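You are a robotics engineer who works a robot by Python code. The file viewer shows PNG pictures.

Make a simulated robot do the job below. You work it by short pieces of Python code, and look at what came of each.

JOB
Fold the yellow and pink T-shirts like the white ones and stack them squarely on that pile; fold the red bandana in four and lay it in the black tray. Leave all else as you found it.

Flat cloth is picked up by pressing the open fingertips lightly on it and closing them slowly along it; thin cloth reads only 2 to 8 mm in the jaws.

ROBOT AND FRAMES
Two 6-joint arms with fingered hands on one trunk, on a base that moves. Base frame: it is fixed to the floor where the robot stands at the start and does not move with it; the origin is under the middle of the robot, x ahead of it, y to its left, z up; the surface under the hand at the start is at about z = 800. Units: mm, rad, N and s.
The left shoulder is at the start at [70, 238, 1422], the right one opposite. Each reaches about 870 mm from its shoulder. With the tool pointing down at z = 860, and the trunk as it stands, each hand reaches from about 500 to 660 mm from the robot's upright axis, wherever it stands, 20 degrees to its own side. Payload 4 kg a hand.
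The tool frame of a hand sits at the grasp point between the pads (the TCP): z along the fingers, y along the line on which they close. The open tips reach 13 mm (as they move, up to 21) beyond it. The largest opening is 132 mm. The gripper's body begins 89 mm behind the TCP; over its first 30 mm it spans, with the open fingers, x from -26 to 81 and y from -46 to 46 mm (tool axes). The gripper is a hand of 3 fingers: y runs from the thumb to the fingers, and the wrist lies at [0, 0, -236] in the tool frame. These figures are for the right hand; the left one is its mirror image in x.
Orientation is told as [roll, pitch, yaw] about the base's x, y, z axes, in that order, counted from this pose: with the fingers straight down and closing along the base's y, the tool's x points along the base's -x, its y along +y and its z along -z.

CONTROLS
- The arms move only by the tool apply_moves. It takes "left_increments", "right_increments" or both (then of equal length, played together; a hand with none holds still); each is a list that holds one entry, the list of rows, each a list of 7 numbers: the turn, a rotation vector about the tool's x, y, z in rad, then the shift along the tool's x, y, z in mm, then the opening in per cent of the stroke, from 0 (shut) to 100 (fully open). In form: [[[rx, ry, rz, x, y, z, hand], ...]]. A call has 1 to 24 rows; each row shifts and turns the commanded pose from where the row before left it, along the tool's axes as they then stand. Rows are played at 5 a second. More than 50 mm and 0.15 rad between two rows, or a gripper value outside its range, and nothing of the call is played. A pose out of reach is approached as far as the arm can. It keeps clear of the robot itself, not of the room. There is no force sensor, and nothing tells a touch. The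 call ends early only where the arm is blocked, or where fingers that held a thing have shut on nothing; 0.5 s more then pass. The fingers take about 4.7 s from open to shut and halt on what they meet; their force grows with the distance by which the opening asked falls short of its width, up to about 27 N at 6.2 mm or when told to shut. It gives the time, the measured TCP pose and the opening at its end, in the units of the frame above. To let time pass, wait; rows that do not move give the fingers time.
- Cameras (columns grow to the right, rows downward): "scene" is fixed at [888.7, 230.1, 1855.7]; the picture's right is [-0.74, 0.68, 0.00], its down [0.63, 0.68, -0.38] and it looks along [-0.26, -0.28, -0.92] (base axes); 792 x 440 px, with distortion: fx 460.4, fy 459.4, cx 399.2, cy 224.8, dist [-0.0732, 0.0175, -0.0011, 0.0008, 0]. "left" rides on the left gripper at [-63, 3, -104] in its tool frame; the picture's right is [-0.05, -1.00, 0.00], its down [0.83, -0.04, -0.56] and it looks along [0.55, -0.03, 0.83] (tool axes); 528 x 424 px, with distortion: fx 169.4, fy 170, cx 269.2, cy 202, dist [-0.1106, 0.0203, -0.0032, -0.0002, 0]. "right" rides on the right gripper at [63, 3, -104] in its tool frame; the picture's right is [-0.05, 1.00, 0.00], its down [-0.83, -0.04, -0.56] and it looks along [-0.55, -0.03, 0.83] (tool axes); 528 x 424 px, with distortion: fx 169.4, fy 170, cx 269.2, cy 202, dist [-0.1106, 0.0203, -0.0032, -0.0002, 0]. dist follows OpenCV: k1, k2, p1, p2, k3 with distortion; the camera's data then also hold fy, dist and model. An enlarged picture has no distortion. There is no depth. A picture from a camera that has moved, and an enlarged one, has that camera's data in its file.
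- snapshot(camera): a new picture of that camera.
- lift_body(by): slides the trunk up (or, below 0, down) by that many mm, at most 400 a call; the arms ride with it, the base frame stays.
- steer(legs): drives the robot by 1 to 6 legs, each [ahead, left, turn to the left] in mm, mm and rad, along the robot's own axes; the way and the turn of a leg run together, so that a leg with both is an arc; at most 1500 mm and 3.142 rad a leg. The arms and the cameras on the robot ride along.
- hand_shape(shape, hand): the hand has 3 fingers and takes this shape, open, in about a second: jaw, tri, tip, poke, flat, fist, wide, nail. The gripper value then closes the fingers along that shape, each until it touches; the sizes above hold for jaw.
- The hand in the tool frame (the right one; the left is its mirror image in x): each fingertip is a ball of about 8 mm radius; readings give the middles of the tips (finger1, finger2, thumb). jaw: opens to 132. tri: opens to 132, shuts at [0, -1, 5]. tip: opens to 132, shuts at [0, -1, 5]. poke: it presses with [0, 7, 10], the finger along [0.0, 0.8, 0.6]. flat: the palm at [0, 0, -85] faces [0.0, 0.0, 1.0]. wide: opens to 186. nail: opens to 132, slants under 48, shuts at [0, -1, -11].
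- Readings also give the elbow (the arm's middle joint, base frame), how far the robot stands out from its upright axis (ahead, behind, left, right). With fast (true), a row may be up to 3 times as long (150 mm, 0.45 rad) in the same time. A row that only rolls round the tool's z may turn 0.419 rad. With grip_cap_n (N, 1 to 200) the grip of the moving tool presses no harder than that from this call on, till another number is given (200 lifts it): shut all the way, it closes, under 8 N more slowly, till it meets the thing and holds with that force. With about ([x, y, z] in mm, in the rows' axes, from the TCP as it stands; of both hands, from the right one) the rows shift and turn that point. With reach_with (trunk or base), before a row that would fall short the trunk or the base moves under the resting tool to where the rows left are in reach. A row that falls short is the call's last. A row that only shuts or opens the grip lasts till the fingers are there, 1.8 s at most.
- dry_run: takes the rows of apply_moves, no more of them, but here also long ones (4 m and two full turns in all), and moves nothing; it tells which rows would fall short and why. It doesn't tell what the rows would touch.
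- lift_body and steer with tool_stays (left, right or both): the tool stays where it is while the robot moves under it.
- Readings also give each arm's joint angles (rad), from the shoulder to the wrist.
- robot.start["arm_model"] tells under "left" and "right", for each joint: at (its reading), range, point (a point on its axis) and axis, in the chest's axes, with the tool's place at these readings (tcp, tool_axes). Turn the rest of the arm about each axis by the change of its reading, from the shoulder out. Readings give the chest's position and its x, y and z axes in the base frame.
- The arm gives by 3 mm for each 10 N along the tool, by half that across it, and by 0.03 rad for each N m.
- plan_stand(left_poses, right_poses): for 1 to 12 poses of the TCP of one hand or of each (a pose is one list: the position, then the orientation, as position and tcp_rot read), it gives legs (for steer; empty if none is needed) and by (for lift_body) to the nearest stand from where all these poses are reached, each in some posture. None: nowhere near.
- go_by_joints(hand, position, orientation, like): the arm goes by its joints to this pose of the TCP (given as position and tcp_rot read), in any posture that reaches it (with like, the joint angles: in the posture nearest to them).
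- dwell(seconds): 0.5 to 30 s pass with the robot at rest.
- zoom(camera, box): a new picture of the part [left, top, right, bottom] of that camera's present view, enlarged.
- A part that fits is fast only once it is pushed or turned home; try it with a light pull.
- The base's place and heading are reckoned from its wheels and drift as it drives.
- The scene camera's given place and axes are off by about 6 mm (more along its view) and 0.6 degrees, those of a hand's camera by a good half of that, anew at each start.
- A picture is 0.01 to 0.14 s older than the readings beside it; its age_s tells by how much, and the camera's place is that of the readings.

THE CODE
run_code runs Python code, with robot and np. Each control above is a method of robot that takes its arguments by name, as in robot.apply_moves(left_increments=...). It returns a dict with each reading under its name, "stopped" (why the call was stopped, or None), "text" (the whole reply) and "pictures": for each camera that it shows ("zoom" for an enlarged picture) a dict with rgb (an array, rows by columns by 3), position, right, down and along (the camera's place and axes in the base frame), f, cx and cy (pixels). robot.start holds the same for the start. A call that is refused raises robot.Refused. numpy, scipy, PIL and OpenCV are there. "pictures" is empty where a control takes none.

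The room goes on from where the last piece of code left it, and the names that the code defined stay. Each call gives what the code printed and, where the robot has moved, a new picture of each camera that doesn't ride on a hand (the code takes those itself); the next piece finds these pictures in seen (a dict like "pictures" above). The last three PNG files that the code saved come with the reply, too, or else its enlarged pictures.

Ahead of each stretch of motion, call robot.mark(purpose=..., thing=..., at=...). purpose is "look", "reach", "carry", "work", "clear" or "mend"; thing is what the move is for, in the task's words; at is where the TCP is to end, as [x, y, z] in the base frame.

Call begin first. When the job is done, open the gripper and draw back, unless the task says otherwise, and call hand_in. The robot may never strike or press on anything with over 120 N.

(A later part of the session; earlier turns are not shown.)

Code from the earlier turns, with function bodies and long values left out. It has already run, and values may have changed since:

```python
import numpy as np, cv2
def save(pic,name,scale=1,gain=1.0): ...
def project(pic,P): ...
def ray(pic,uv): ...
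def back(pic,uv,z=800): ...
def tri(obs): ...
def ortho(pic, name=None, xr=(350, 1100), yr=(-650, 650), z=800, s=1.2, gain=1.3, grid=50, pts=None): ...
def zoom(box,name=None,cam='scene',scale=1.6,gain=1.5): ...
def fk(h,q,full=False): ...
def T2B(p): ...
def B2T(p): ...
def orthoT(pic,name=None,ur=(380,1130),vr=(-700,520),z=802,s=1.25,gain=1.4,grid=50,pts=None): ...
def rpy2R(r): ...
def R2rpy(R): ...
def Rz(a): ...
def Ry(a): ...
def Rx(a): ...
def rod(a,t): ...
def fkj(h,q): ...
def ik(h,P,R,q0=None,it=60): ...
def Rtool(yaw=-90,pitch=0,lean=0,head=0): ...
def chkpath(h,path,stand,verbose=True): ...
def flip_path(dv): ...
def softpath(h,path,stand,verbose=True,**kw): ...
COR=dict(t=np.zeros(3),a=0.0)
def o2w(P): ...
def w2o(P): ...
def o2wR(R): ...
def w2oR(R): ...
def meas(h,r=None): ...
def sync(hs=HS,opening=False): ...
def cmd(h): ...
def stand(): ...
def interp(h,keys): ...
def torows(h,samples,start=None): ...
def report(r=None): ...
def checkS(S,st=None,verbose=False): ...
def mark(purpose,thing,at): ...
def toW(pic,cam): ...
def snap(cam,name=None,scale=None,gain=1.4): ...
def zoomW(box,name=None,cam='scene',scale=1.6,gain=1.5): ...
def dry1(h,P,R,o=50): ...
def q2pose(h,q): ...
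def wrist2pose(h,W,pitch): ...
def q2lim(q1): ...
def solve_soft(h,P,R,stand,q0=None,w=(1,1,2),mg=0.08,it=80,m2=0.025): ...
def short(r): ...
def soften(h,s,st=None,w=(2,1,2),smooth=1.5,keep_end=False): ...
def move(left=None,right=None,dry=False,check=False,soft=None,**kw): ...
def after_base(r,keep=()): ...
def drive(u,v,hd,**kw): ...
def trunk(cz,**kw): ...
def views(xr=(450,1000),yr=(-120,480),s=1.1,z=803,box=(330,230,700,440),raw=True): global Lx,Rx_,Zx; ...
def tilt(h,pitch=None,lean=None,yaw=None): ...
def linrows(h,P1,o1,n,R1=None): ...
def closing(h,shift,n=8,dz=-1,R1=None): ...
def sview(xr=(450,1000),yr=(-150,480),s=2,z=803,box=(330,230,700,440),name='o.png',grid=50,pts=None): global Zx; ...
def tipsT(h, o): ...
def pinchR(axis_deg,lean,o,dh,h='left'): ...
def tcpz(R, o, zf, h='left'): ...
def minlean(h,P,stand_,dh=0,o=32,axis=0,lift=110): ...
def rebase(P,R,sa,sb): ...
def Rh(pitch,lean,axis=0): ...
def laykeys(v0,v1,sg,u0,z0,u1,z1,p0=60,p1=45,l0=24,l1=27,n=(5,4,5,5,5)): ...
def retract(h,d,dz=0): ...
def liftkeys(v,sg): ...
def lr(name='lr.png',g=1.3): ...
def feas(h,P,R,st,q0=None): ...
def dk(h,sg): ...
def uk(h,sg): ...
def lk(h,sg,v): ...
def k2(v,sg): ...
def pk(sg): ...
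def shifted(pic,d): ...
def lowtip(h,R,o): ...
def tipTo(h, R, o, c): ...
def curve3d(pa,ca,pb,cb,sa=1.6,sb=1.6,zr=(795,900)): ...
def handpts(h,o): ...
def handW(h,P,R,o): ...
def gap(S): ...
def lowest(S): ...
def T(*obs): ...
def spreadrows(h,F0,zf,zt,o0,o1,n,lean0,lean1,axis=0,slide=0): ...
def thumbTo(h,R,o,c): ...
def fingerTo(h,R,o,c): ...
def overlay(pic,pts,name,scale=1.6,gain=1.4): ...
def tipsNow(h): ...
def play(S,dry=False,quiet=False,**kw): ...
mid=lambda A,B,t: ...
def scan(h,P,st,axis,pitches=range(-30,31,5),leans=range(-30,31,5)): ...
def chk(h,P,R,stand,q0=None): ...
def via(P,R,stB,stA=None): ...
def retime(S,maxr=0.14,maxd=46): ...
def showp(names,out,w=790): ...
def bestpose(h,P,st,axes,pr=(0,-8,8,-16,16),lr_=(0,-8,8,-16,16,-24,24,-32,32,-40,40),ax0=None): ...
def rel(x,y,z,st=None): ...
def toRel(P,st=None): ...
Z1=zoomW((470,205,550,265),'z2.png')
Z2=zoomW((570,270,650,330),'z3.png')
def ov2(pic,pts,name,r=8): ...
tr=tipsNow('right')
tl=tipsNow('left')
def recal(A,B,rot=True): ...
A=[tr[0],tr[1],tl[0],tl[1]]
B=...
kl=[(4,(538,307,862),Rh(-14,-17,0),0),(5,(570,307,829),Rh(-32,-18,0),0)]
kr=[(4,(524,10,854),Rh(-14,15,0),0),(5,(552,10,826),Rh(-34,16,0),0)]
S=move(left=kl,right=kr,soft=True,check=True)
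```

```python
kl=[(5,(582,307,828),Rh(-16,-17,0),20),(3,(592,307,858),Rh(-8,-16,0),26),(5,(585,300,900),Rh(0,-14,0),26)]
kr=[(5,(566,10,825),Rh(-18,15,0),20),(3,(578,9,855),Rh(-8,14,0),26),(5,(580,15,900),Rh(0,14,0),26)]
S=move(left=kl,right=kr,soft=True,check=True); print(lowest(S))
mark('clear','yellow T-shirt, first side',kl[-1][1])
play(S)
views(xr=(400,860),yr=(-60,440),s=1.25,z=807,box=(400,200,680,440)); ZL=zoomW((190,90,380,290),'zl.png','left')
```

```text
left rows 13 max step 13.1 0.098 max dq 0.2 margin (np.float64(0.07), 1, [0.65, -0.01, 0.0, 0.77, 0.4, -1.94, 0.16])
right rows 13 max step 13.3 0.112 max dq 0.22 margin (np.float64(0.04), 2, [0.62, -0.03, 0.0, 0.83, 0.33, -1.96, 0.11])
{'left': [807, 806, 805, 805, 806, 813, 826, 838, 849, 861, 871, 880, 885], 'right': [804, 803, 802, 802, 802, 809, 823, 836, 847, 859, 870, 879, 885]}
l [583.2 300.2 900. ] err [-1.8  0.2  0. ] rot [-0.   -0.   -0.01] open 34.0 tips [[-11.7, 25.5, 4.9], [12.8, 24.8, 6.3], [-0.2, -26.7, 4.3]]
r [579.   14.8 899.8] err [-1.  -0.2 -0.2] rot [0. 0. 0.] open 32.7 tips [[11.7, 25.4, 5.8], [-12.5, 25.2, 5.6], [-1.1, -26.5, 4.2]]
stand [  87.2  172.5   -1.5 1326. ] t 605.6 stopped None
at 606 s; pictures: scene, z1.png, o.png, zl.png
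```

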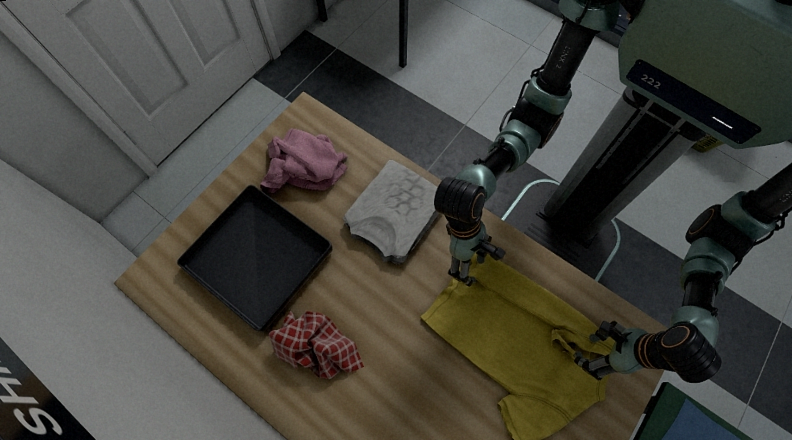

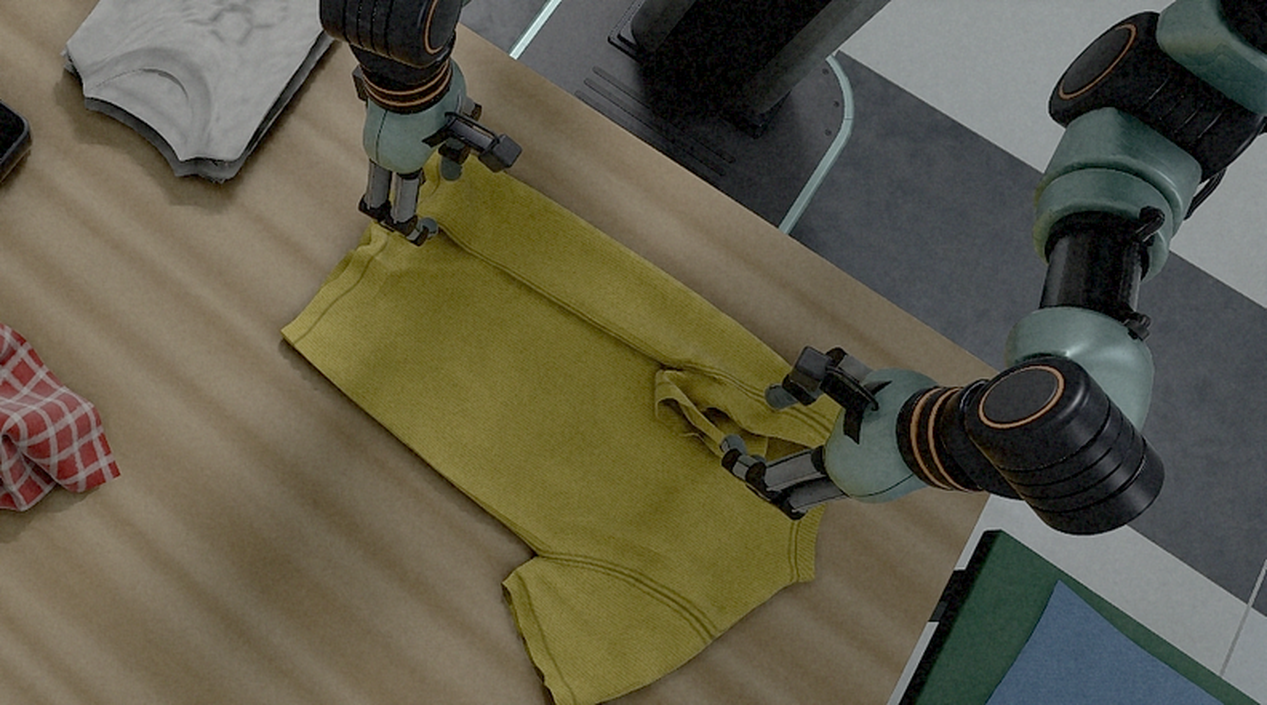

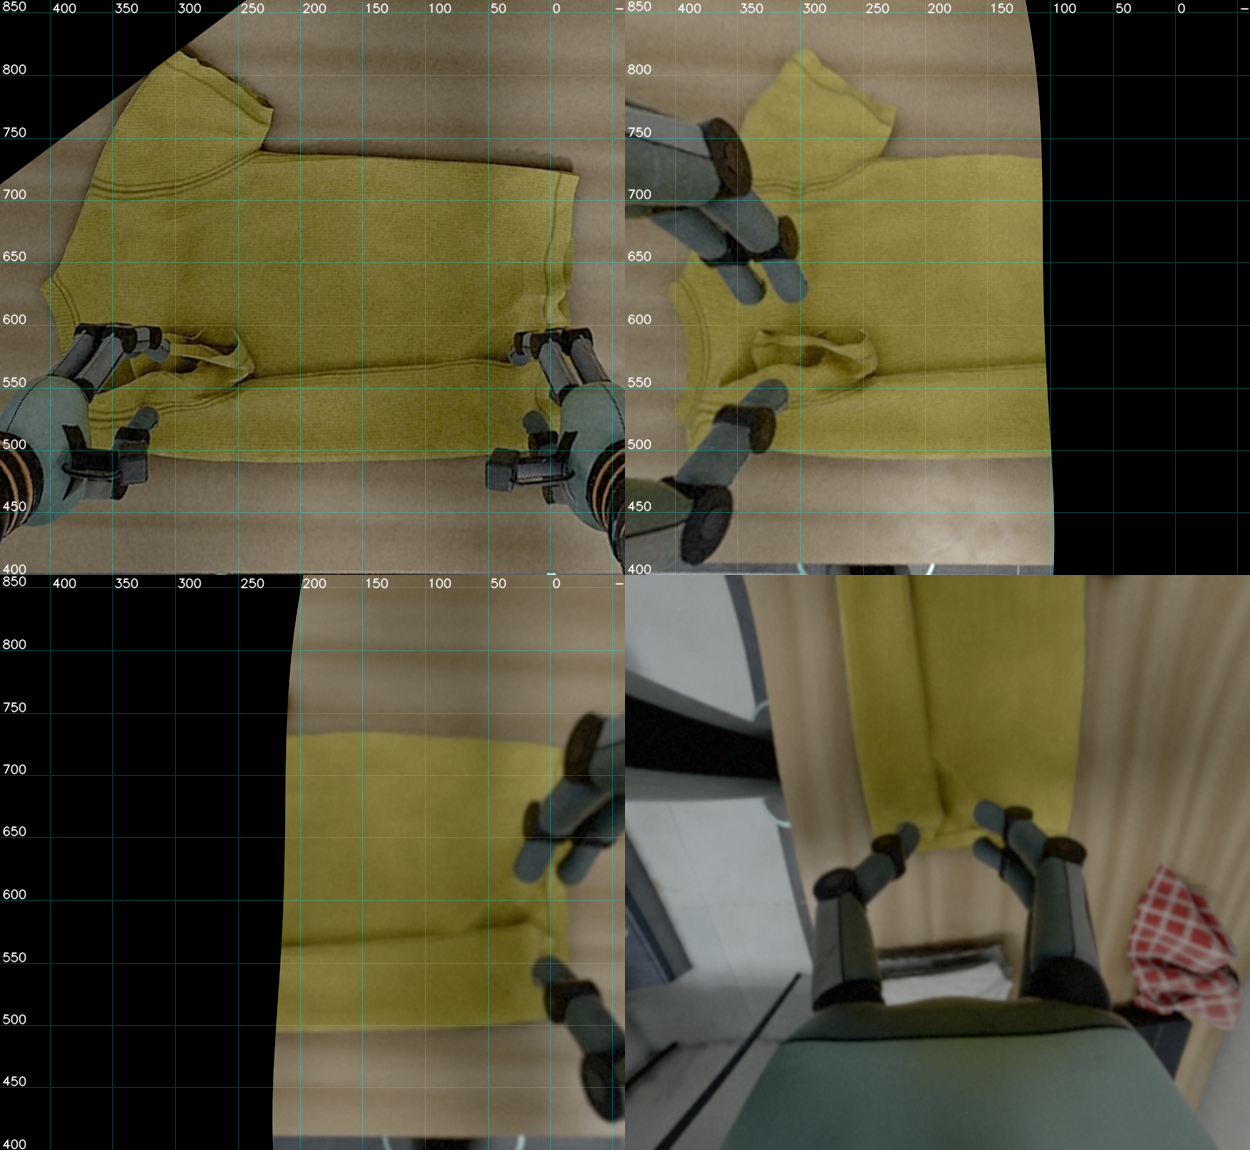

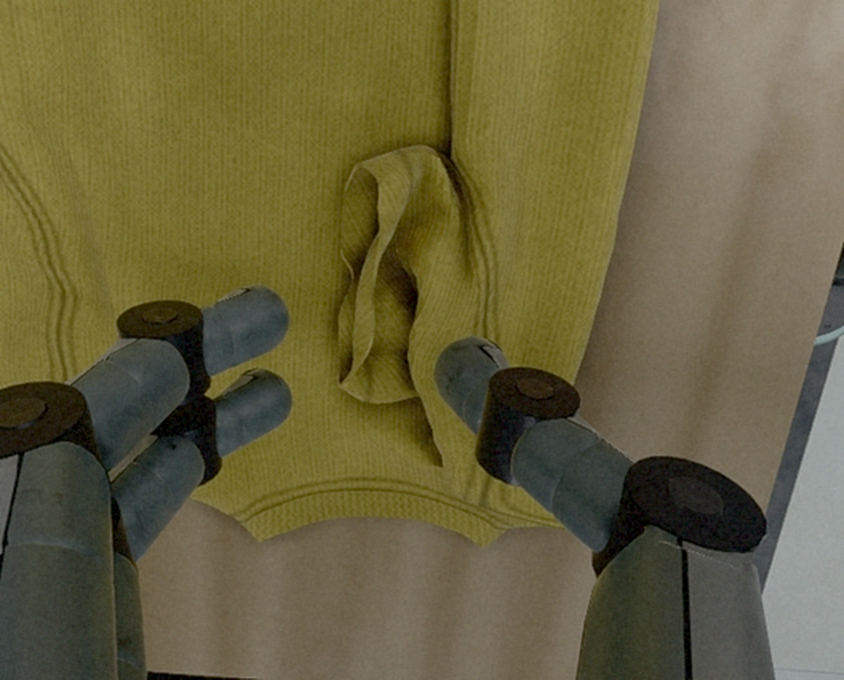

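```python
RLg,p=pinchR(0,-14,22,-1.5); PLg=thumbTo('left',RLg,22,(574,320,808)); tl=PLg+tipsT('left',22)@RLg.T; print(p,tl.round(),feas('left',PLg,RLg,stand()))
overlay(ZL,tl,'zl.png')
mark('work','yellow T-shirt sleeve',PLg)
move(left=[(4,PLg+[0,0,34],RLg,22/1.32),(4,PLg,RLg,None)],soft=True)
play({'left':closing('left',(5,0),6,dz=0)})
Lx=snap('left','l.png')
```

```text
4.196829556031962 [[613. 331. 814.]
 [613. 308. 820.]
 [574. 320. 816.]] True
left rows 8 max step 15.2 0.03 max dq 0.04 margin (np.float64(0.09), 0, [0.25, -0.07, 0.0, 1.7, 0.25, -1.89, 0.13])
l [592.2 321.4 821.4] err [-1.2  0.5  0.5] rot [-0. -0. -0.] open 20.5 tips [[-12.3, 19.2, 5.0], [11.9, 17.9, 5.1], [-0.7, -20.0, 4.4]]
r [578.4  15.  900. ] err [-1.6  0.   0. ] rot [0. 0. 0.] open 32.7 tips [[11.7, 25.4, 5.8], [-12.5, 25.2, 5.6], [-1.1, -26.5, 4.2]]
stand [  87.3  172.4   -1.5 1326. ] t 607.6 stopped None
l [597.3 321.4 820.6] err [-1.1  0.5 -0.3] rot [-0. -0. -0.] open 2.4 tips [[-11.4, 4.2, 3.8], [12.1, 1.9, 0.7], [-0.5, -2.2, 0.0]]
r [578.5  15.  900. ] err [-1.5 -0.   0. ] rot [0. 0. 0.] open 32.7 tips [[11.7, 25.4, 5.8], [-12.5, 25.2, 5.6], [-1.1, -26.5, 4.2]]
stand [  87.2  172.5   -1.5 1326. ] t 610.0 stopped None
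at 610 s; pictures: scene, zl.png, l.png
```

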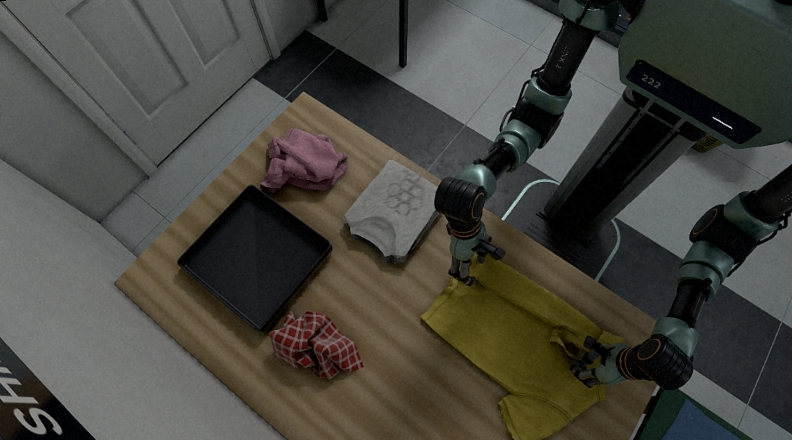

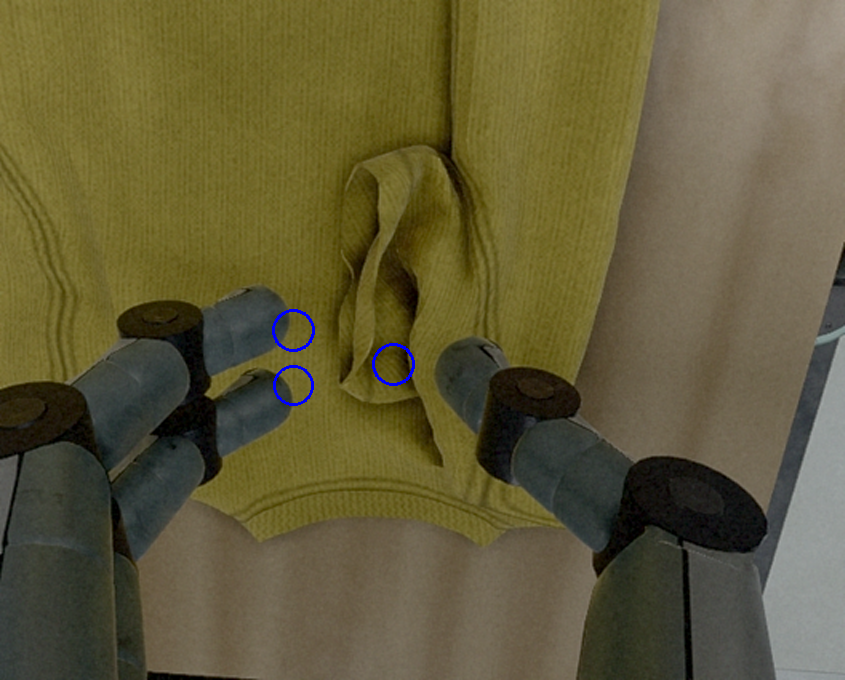

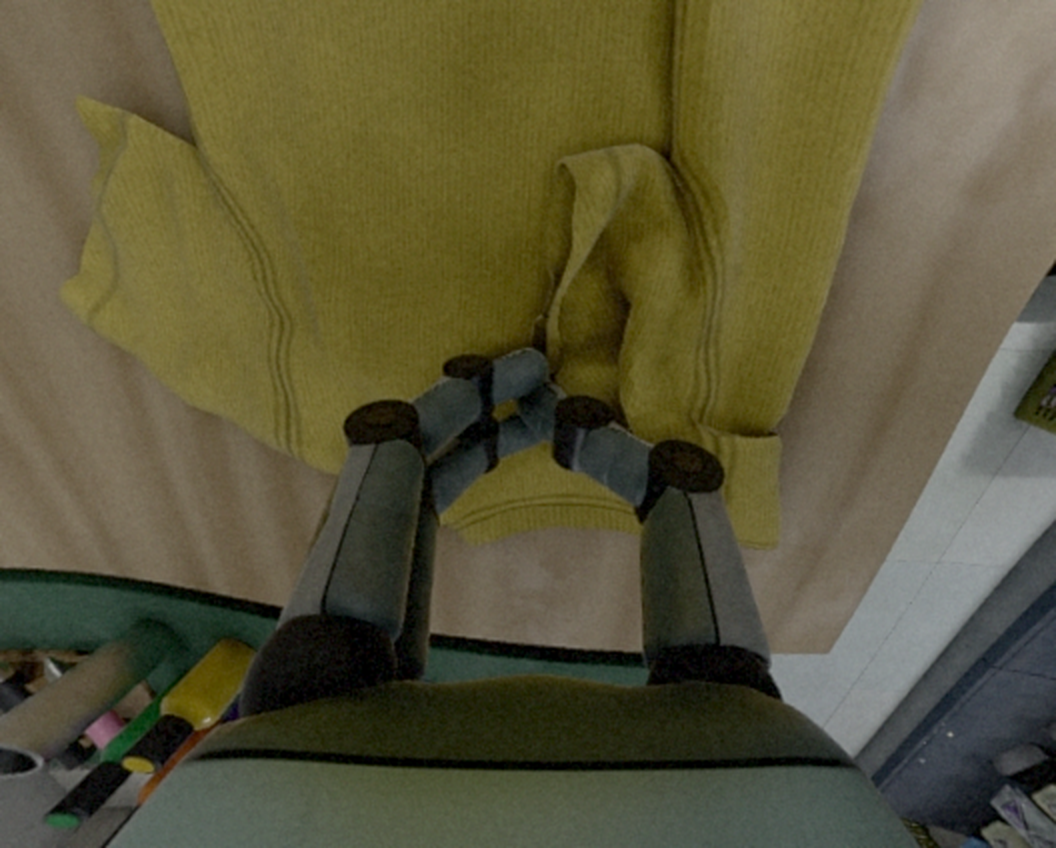

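```python
S=move(left=[(3,(610,318,830),Rh(0,-12,0),0),(5,(645,306,826),Rh(-8,-10,-4),0)],soft=True,check=True); play(S)
Lx=snap('left','l.png'); Zx=zoomW((500,280,640,400),'z1.png')
```

```text
left rows 8 max step 9.3 0.039 max dq 0.1 margin (np.float64(0.09), 3, [0.38, -0.08, 0.0, 1.35, 0.13, -1.75, 0.07])
l [643.6 306.2 826.5] err [-1.4  0.2  0.5] rot [-0. -0. -0.] open 2.2 tips [[-11.4, 4.2, 3.8], [12.1, 1.9, 0.7], [-0.5, -2.2, 0.0]]
r [578.6  15.  899.9] err [-1.4 -0.  -0.1] rot [0. 0. 0.] open 32.7 tips [[11.7, 25.4, 5.8], [-12.5, 25.2, 5.6], [-1.1, -26.5, 4.2]]
stand [  87.3  172.4   -1.5 1326. ] t 612.2 stopped None
at 612 s; pictures: scene, l.png, z1.png
```

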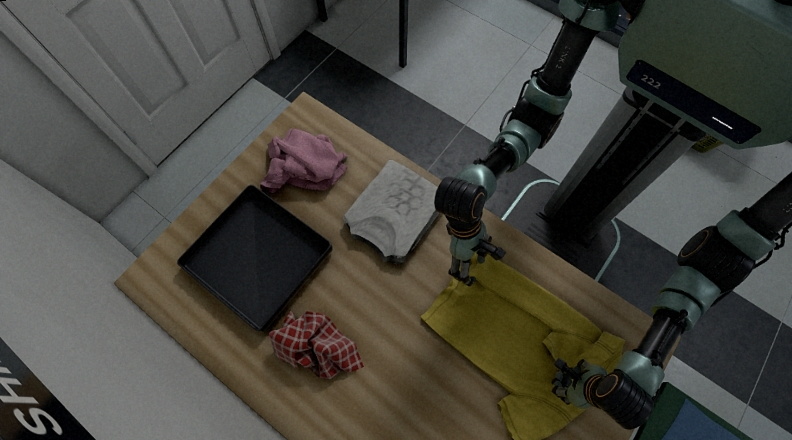

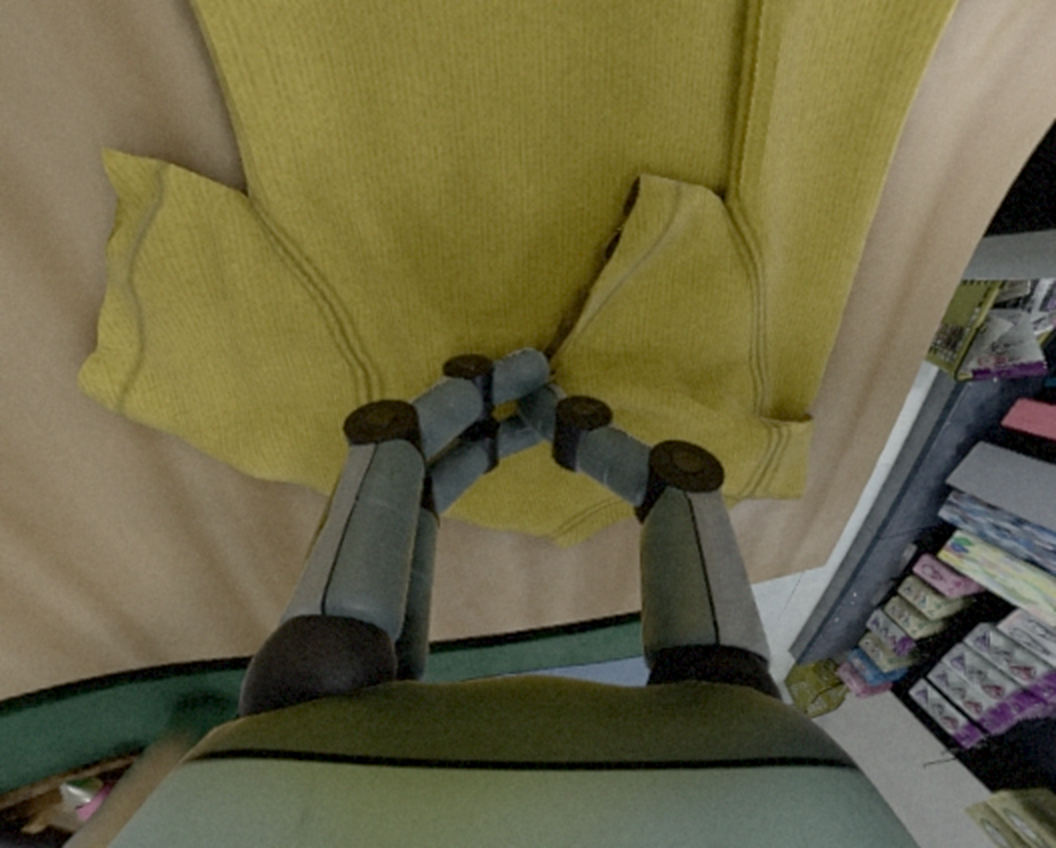

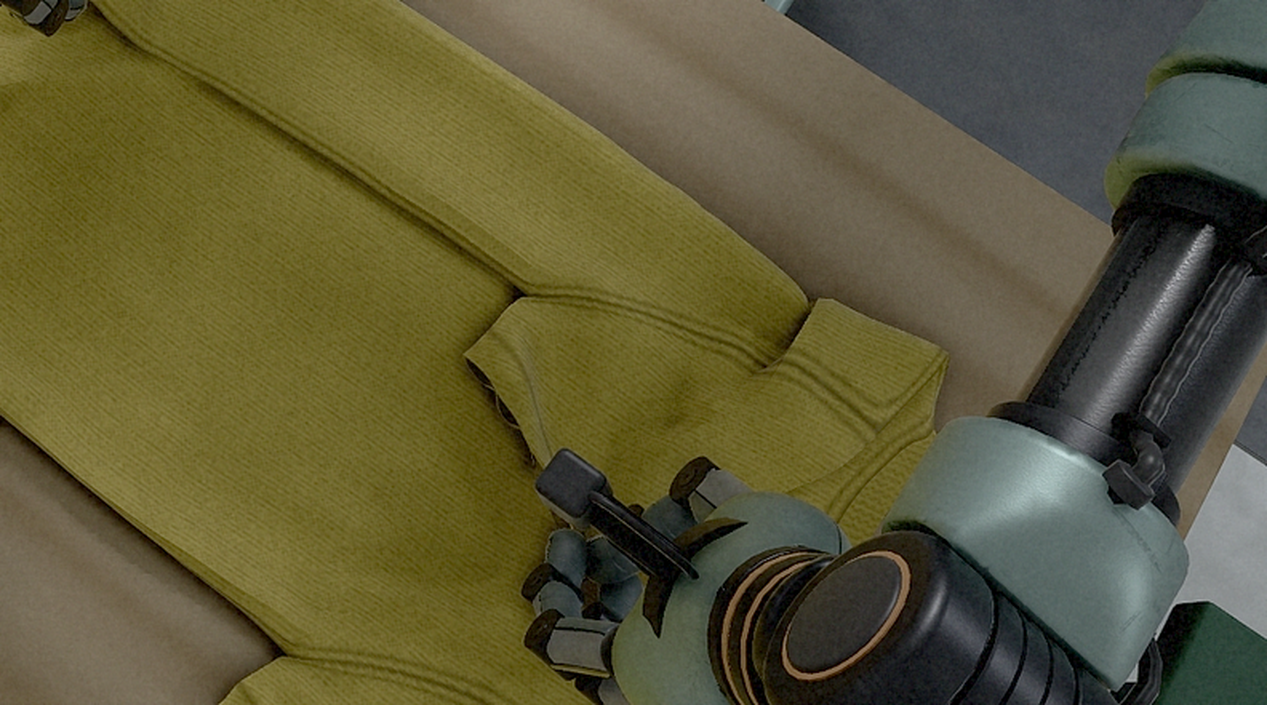

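```python
stB=(252,146,0,1326)
print(bestpose('left',(818,293,813),stB,(-10,)),bestpose('right',(722,0,813),stB,(0,)))
PLh,RLh=via((812,292,875),Rh(2,-10,-10),stB); PRh,RRh=via((718,0,875),Rh(2,14,0),stB)
PL,RL=cmd('left')
S=move(left=[(4,PL+[10,-1,-1],None,16),(3,PL+[16,-1,28],None,20),(4,PLh,RLh,24/1.32)],right=[(11,PRh,RRh,24/1.32)],soft=True,check=True); print(lowest(S))
mark('reach','yellow T-shirt, second side',(812,292,875))
play(S); drive(*stB[:3])
views(xr=(430,890),yr=(-60,440),s=1.25,z=805,box=(400,200,680,440))
ZL=zoomW((195,100,345,250),'zl.png','left'); ZR=zoomW((195,100,345,250),'zr.png','right')
```

```text
(5, 0, -8, -10) (10, 0, 16, 0)
left rows 11 max step 12.7 0.074 max dq 0.11 margin (np.float64(0.07), 10, [0.49, -0.12, 0.0, 1.32, 0.08, -1.8, -0.1])
right rows 11 max step 4.8 0.012 max dq 0.02 margin (np.float64(0.04), 10, [0.17, -0.12, 0.0, 1.77, 0.13, -1.9, 0.06])
{'left': [809, 809, 808, 807, 813, 826, 836, 843, 851, 857, 861], 'right': [883, 881, 879, 876, 873, 870, 868, 865, 863, 861, 860]}
l [649.1 303.9 874.8] err [-1.8  0.4 -0.2] rot [-0.   -0.01 -0.  ] open 24.3 tips [[-12.2, 19.9, 4.7], [12.0, 21.1, 5.6], [0.2, -20.4, 4.0]]
r [548.4  14.2 875.1] err [-0.9  0.1  0.1] rot [0.01 0.   0.01] open 24.3 tips [[12.6, 20.6, 5.3], [-11.7, 19.6, 5.5], [0.0, -21.2, 4.2]]
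stand [  87.3  172.4   -1.5 1326. ] t 615.0 stopped None
l [813.5 295.2 875.4] err [0. 0. 0.] rot [0. 0. 0.] open 24.3 tips [[-12.2, 19.9, 4.7], [12.0, 21.1, 5.6], [0.2, -20.4, 4.0]]
r [721.2   1.8 874.8] err [0. 0. 0.] rot [0. 0. 0.] open 24.3 tips [[12.6, 20.6, 5.3], [-11.7, 19.6, 5.5], [0.0, -21.2, 4.2]]
stand [ 256.9  148.1   -0.1 1326. ] t 617.1 stopped None
at 617 s; pictures: scene, o.png, zl.png, zr.png
```

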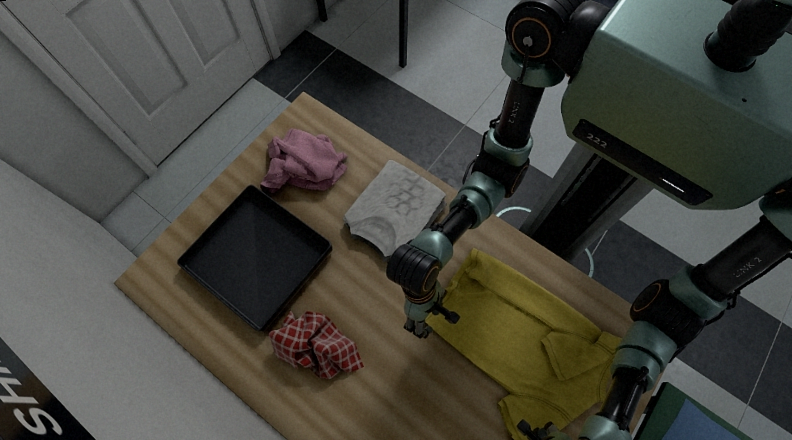

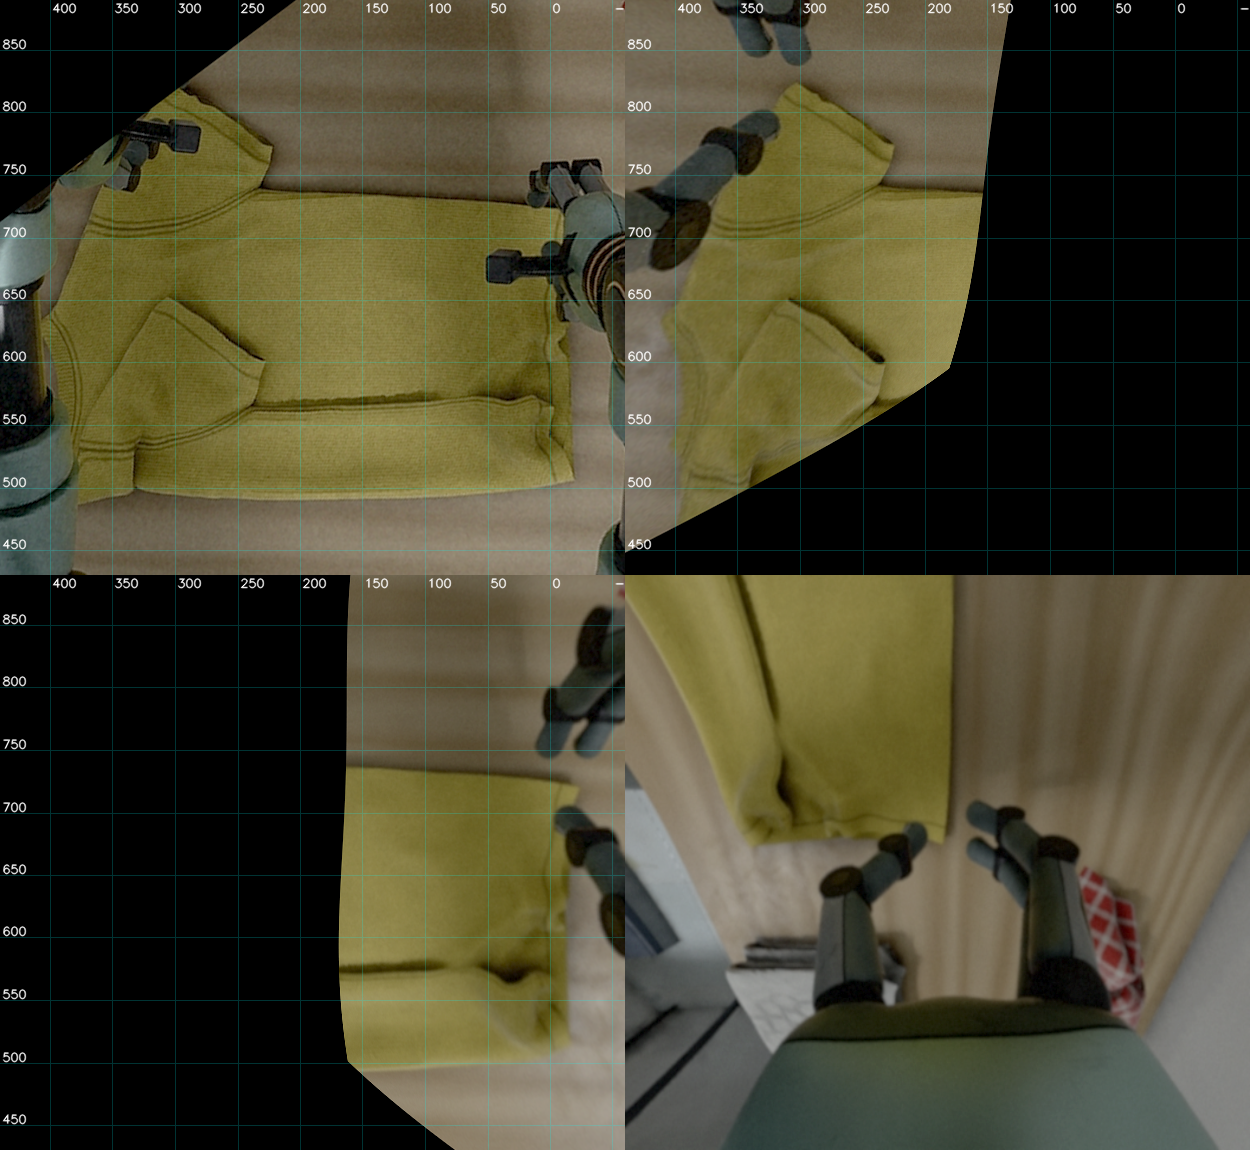

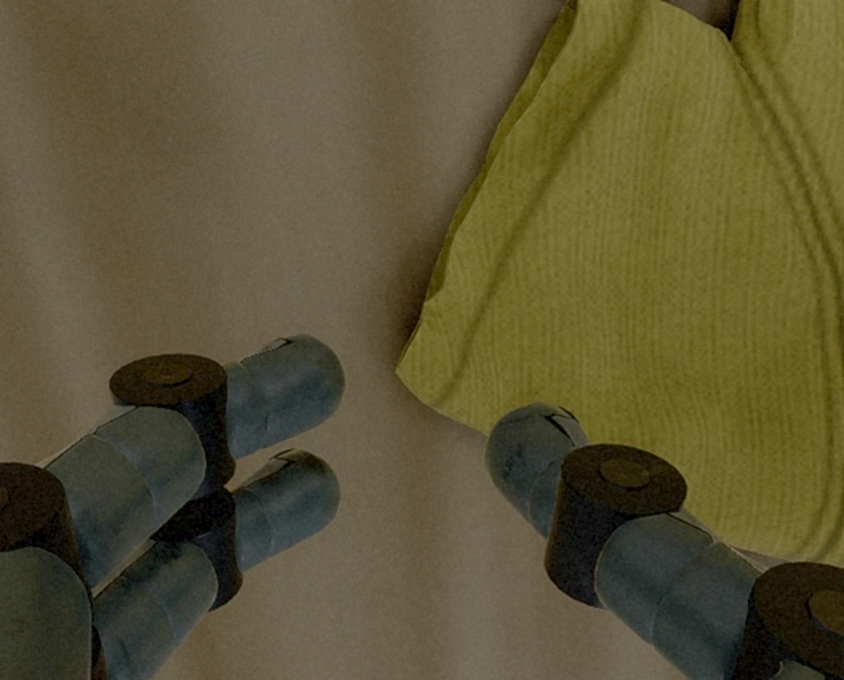

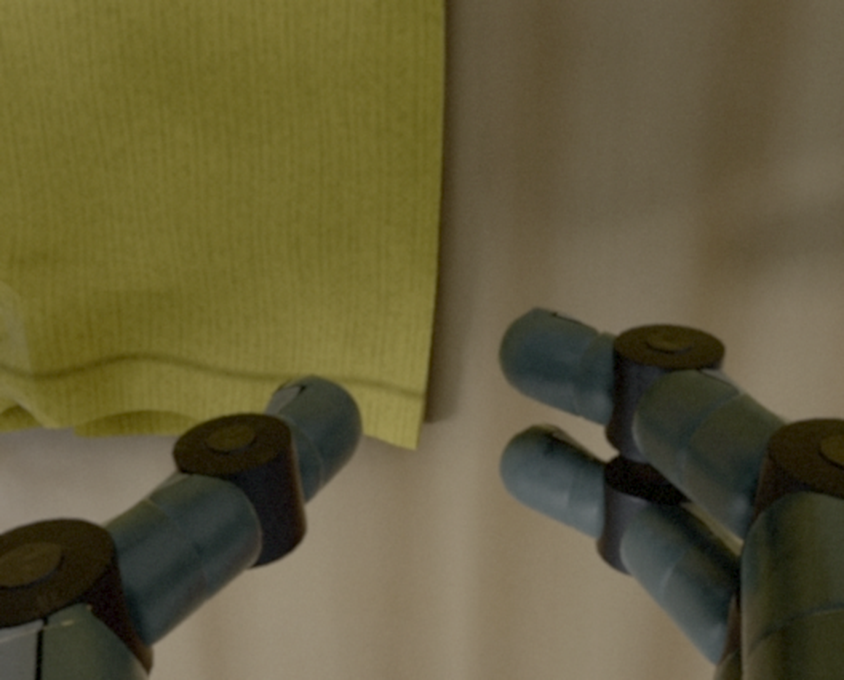

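```python
RLg,p=pinchR(-22,-6,26,-0.7); PLg=thumbTo('left',RLg,26,(793,297,801.2)); tl=PLg+tipsT('left',26)@RLg.T; print(p,tl.round(),feas('left',PLg,RLg,stand()))
RRg,p=pinchR(0,16,26,-0.7,'right'); PRg=thumbTo('right',RRg,26,(693,-2,801.2)); tr=PRg+tipsT('right',26)@RRg.T; print(p,tr.round(),feas('right',PRg,RRg,stand()))
overlay(ZL,tl-[0,0,6],'zl.png'); overlay(ZR,tr-[0,0,6],'zr.png')
mark('reach','yellow T-shirt, second side',PLg)
move(left=[(3,PLg+[0,0,26],RLg,26/1.32),(4,PLg,RLg,None)],right=[(3,PRg+[0,0,26],RRg,26/1.32),(4,PRg,RRg,None)],soft=True)
play({'left':closing('left',(8,-3),8,dz=-1.5),'right':closing('right',(8,0),8,dz=-1.5)})
Lx=snap('left');Rx_=snap('right');lr()
```

```text
2.729605218560348 [[837. 292. 808.]
 [828. 270. 811.]
 [793. 297. 809.]] True
5.388337509778499 [[736.  10. 815.]
 [736. -13. 808.]
 [693.  -2. 809.]] True
left rows 7 max step 14.4 0.1 max dq 0.1 margin (np.float64(0.03), 2, [0.47, -0.15, 0.0, 1.25, -0.02, -1.71, -0.32])
right rows 7 max step 14.1 0.033 max dq 0.07 margin (np.float64(0.05), 0, [0.14, -0.11, 0.0, 1.77, 0.15, -1.86, 0.05])
l [812.3 289.5 816.3] err [-0.8  0.2  2.5] rot [-0. -0. -0.] open 25.7 tips [[-12.1, 21.2, 4.4], [12.0, 21.1, 5.6], [0.2, -22.0, 4.1]]
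r [714.1  -3.3 817.2] err [-0.2 -0.3  2.5] rot [-0.01  0.   -0.  ] open 26.5 tips [[12.5, 21.1, 5.3], [-12.2, 20.6, 5.2], [0.0, -21.2, 4.2]]
stand [ 256.8  148.2   -0.1 1326.3] t 618.9 stopped None
l [821.  286.4 813.1] err [-0.1  0.1  0.8] rot [-0. -0. -0.] open 6.5 tips [[-11.5, 4.6, 2.7], [12.0, 4.8, 2.8], [-0.4, -3.9, 0.1]]
r [721.5  -3.4 815.4] err [-0.7 -0.4  2.2] rot [-0. -0. -0.] open 4.1 tips [[11.0, 0.3, 1.0], [-11.8, 6.9, 2.6], [0.2, -2.0, 0.7]]
stand [ 256.8  148.2   -0.1 1326.1] t 620.9 stopped None
at 621 s; pictures: scene, zl.png, zr.png, lr.png
```

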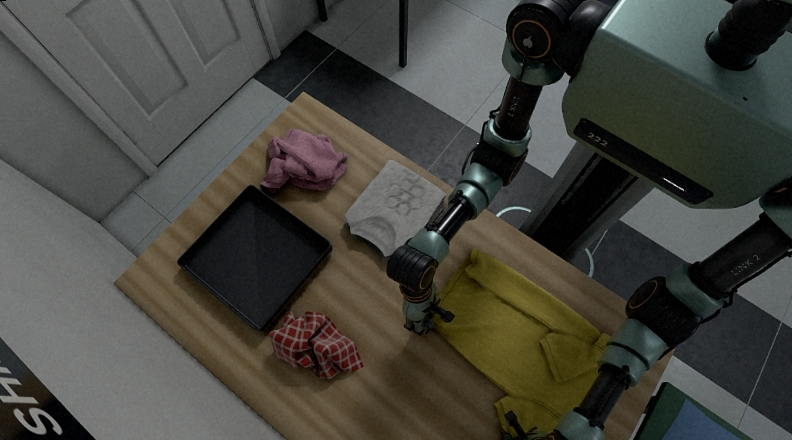

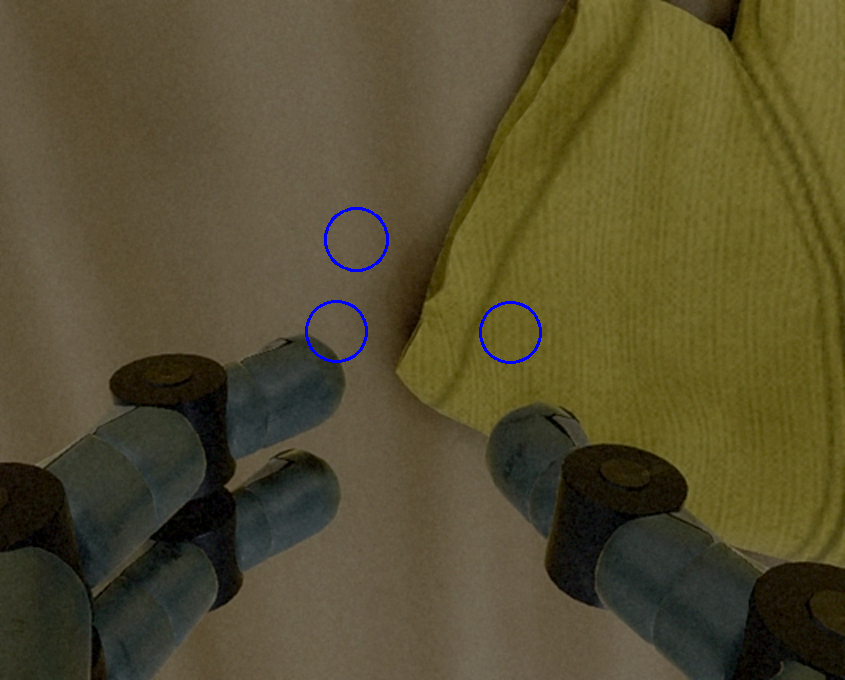

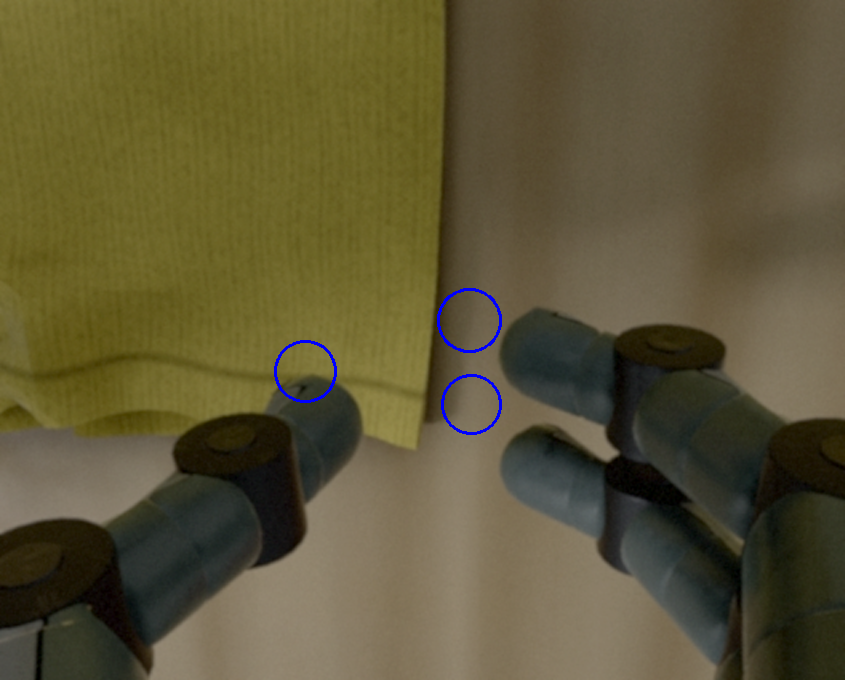

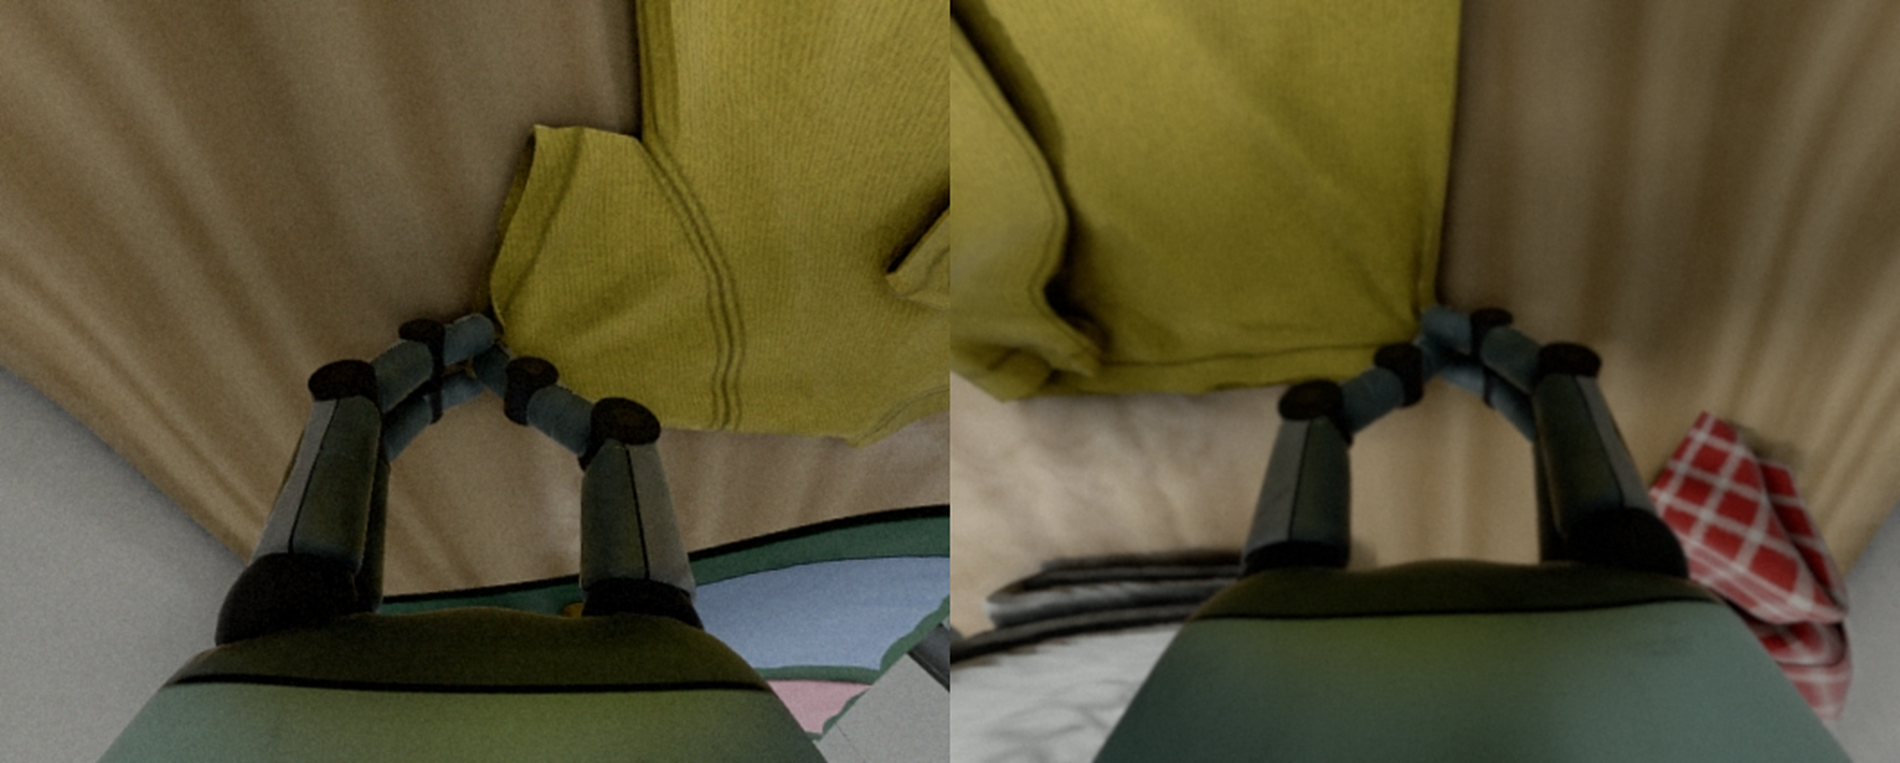

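```python
views(xr=(430,890),yr=(-60,440),s=1.25,z=805,box=(400,200,680,440),raw=False)
```

```text
at 623 s; pictures: z1.png, o.png
```

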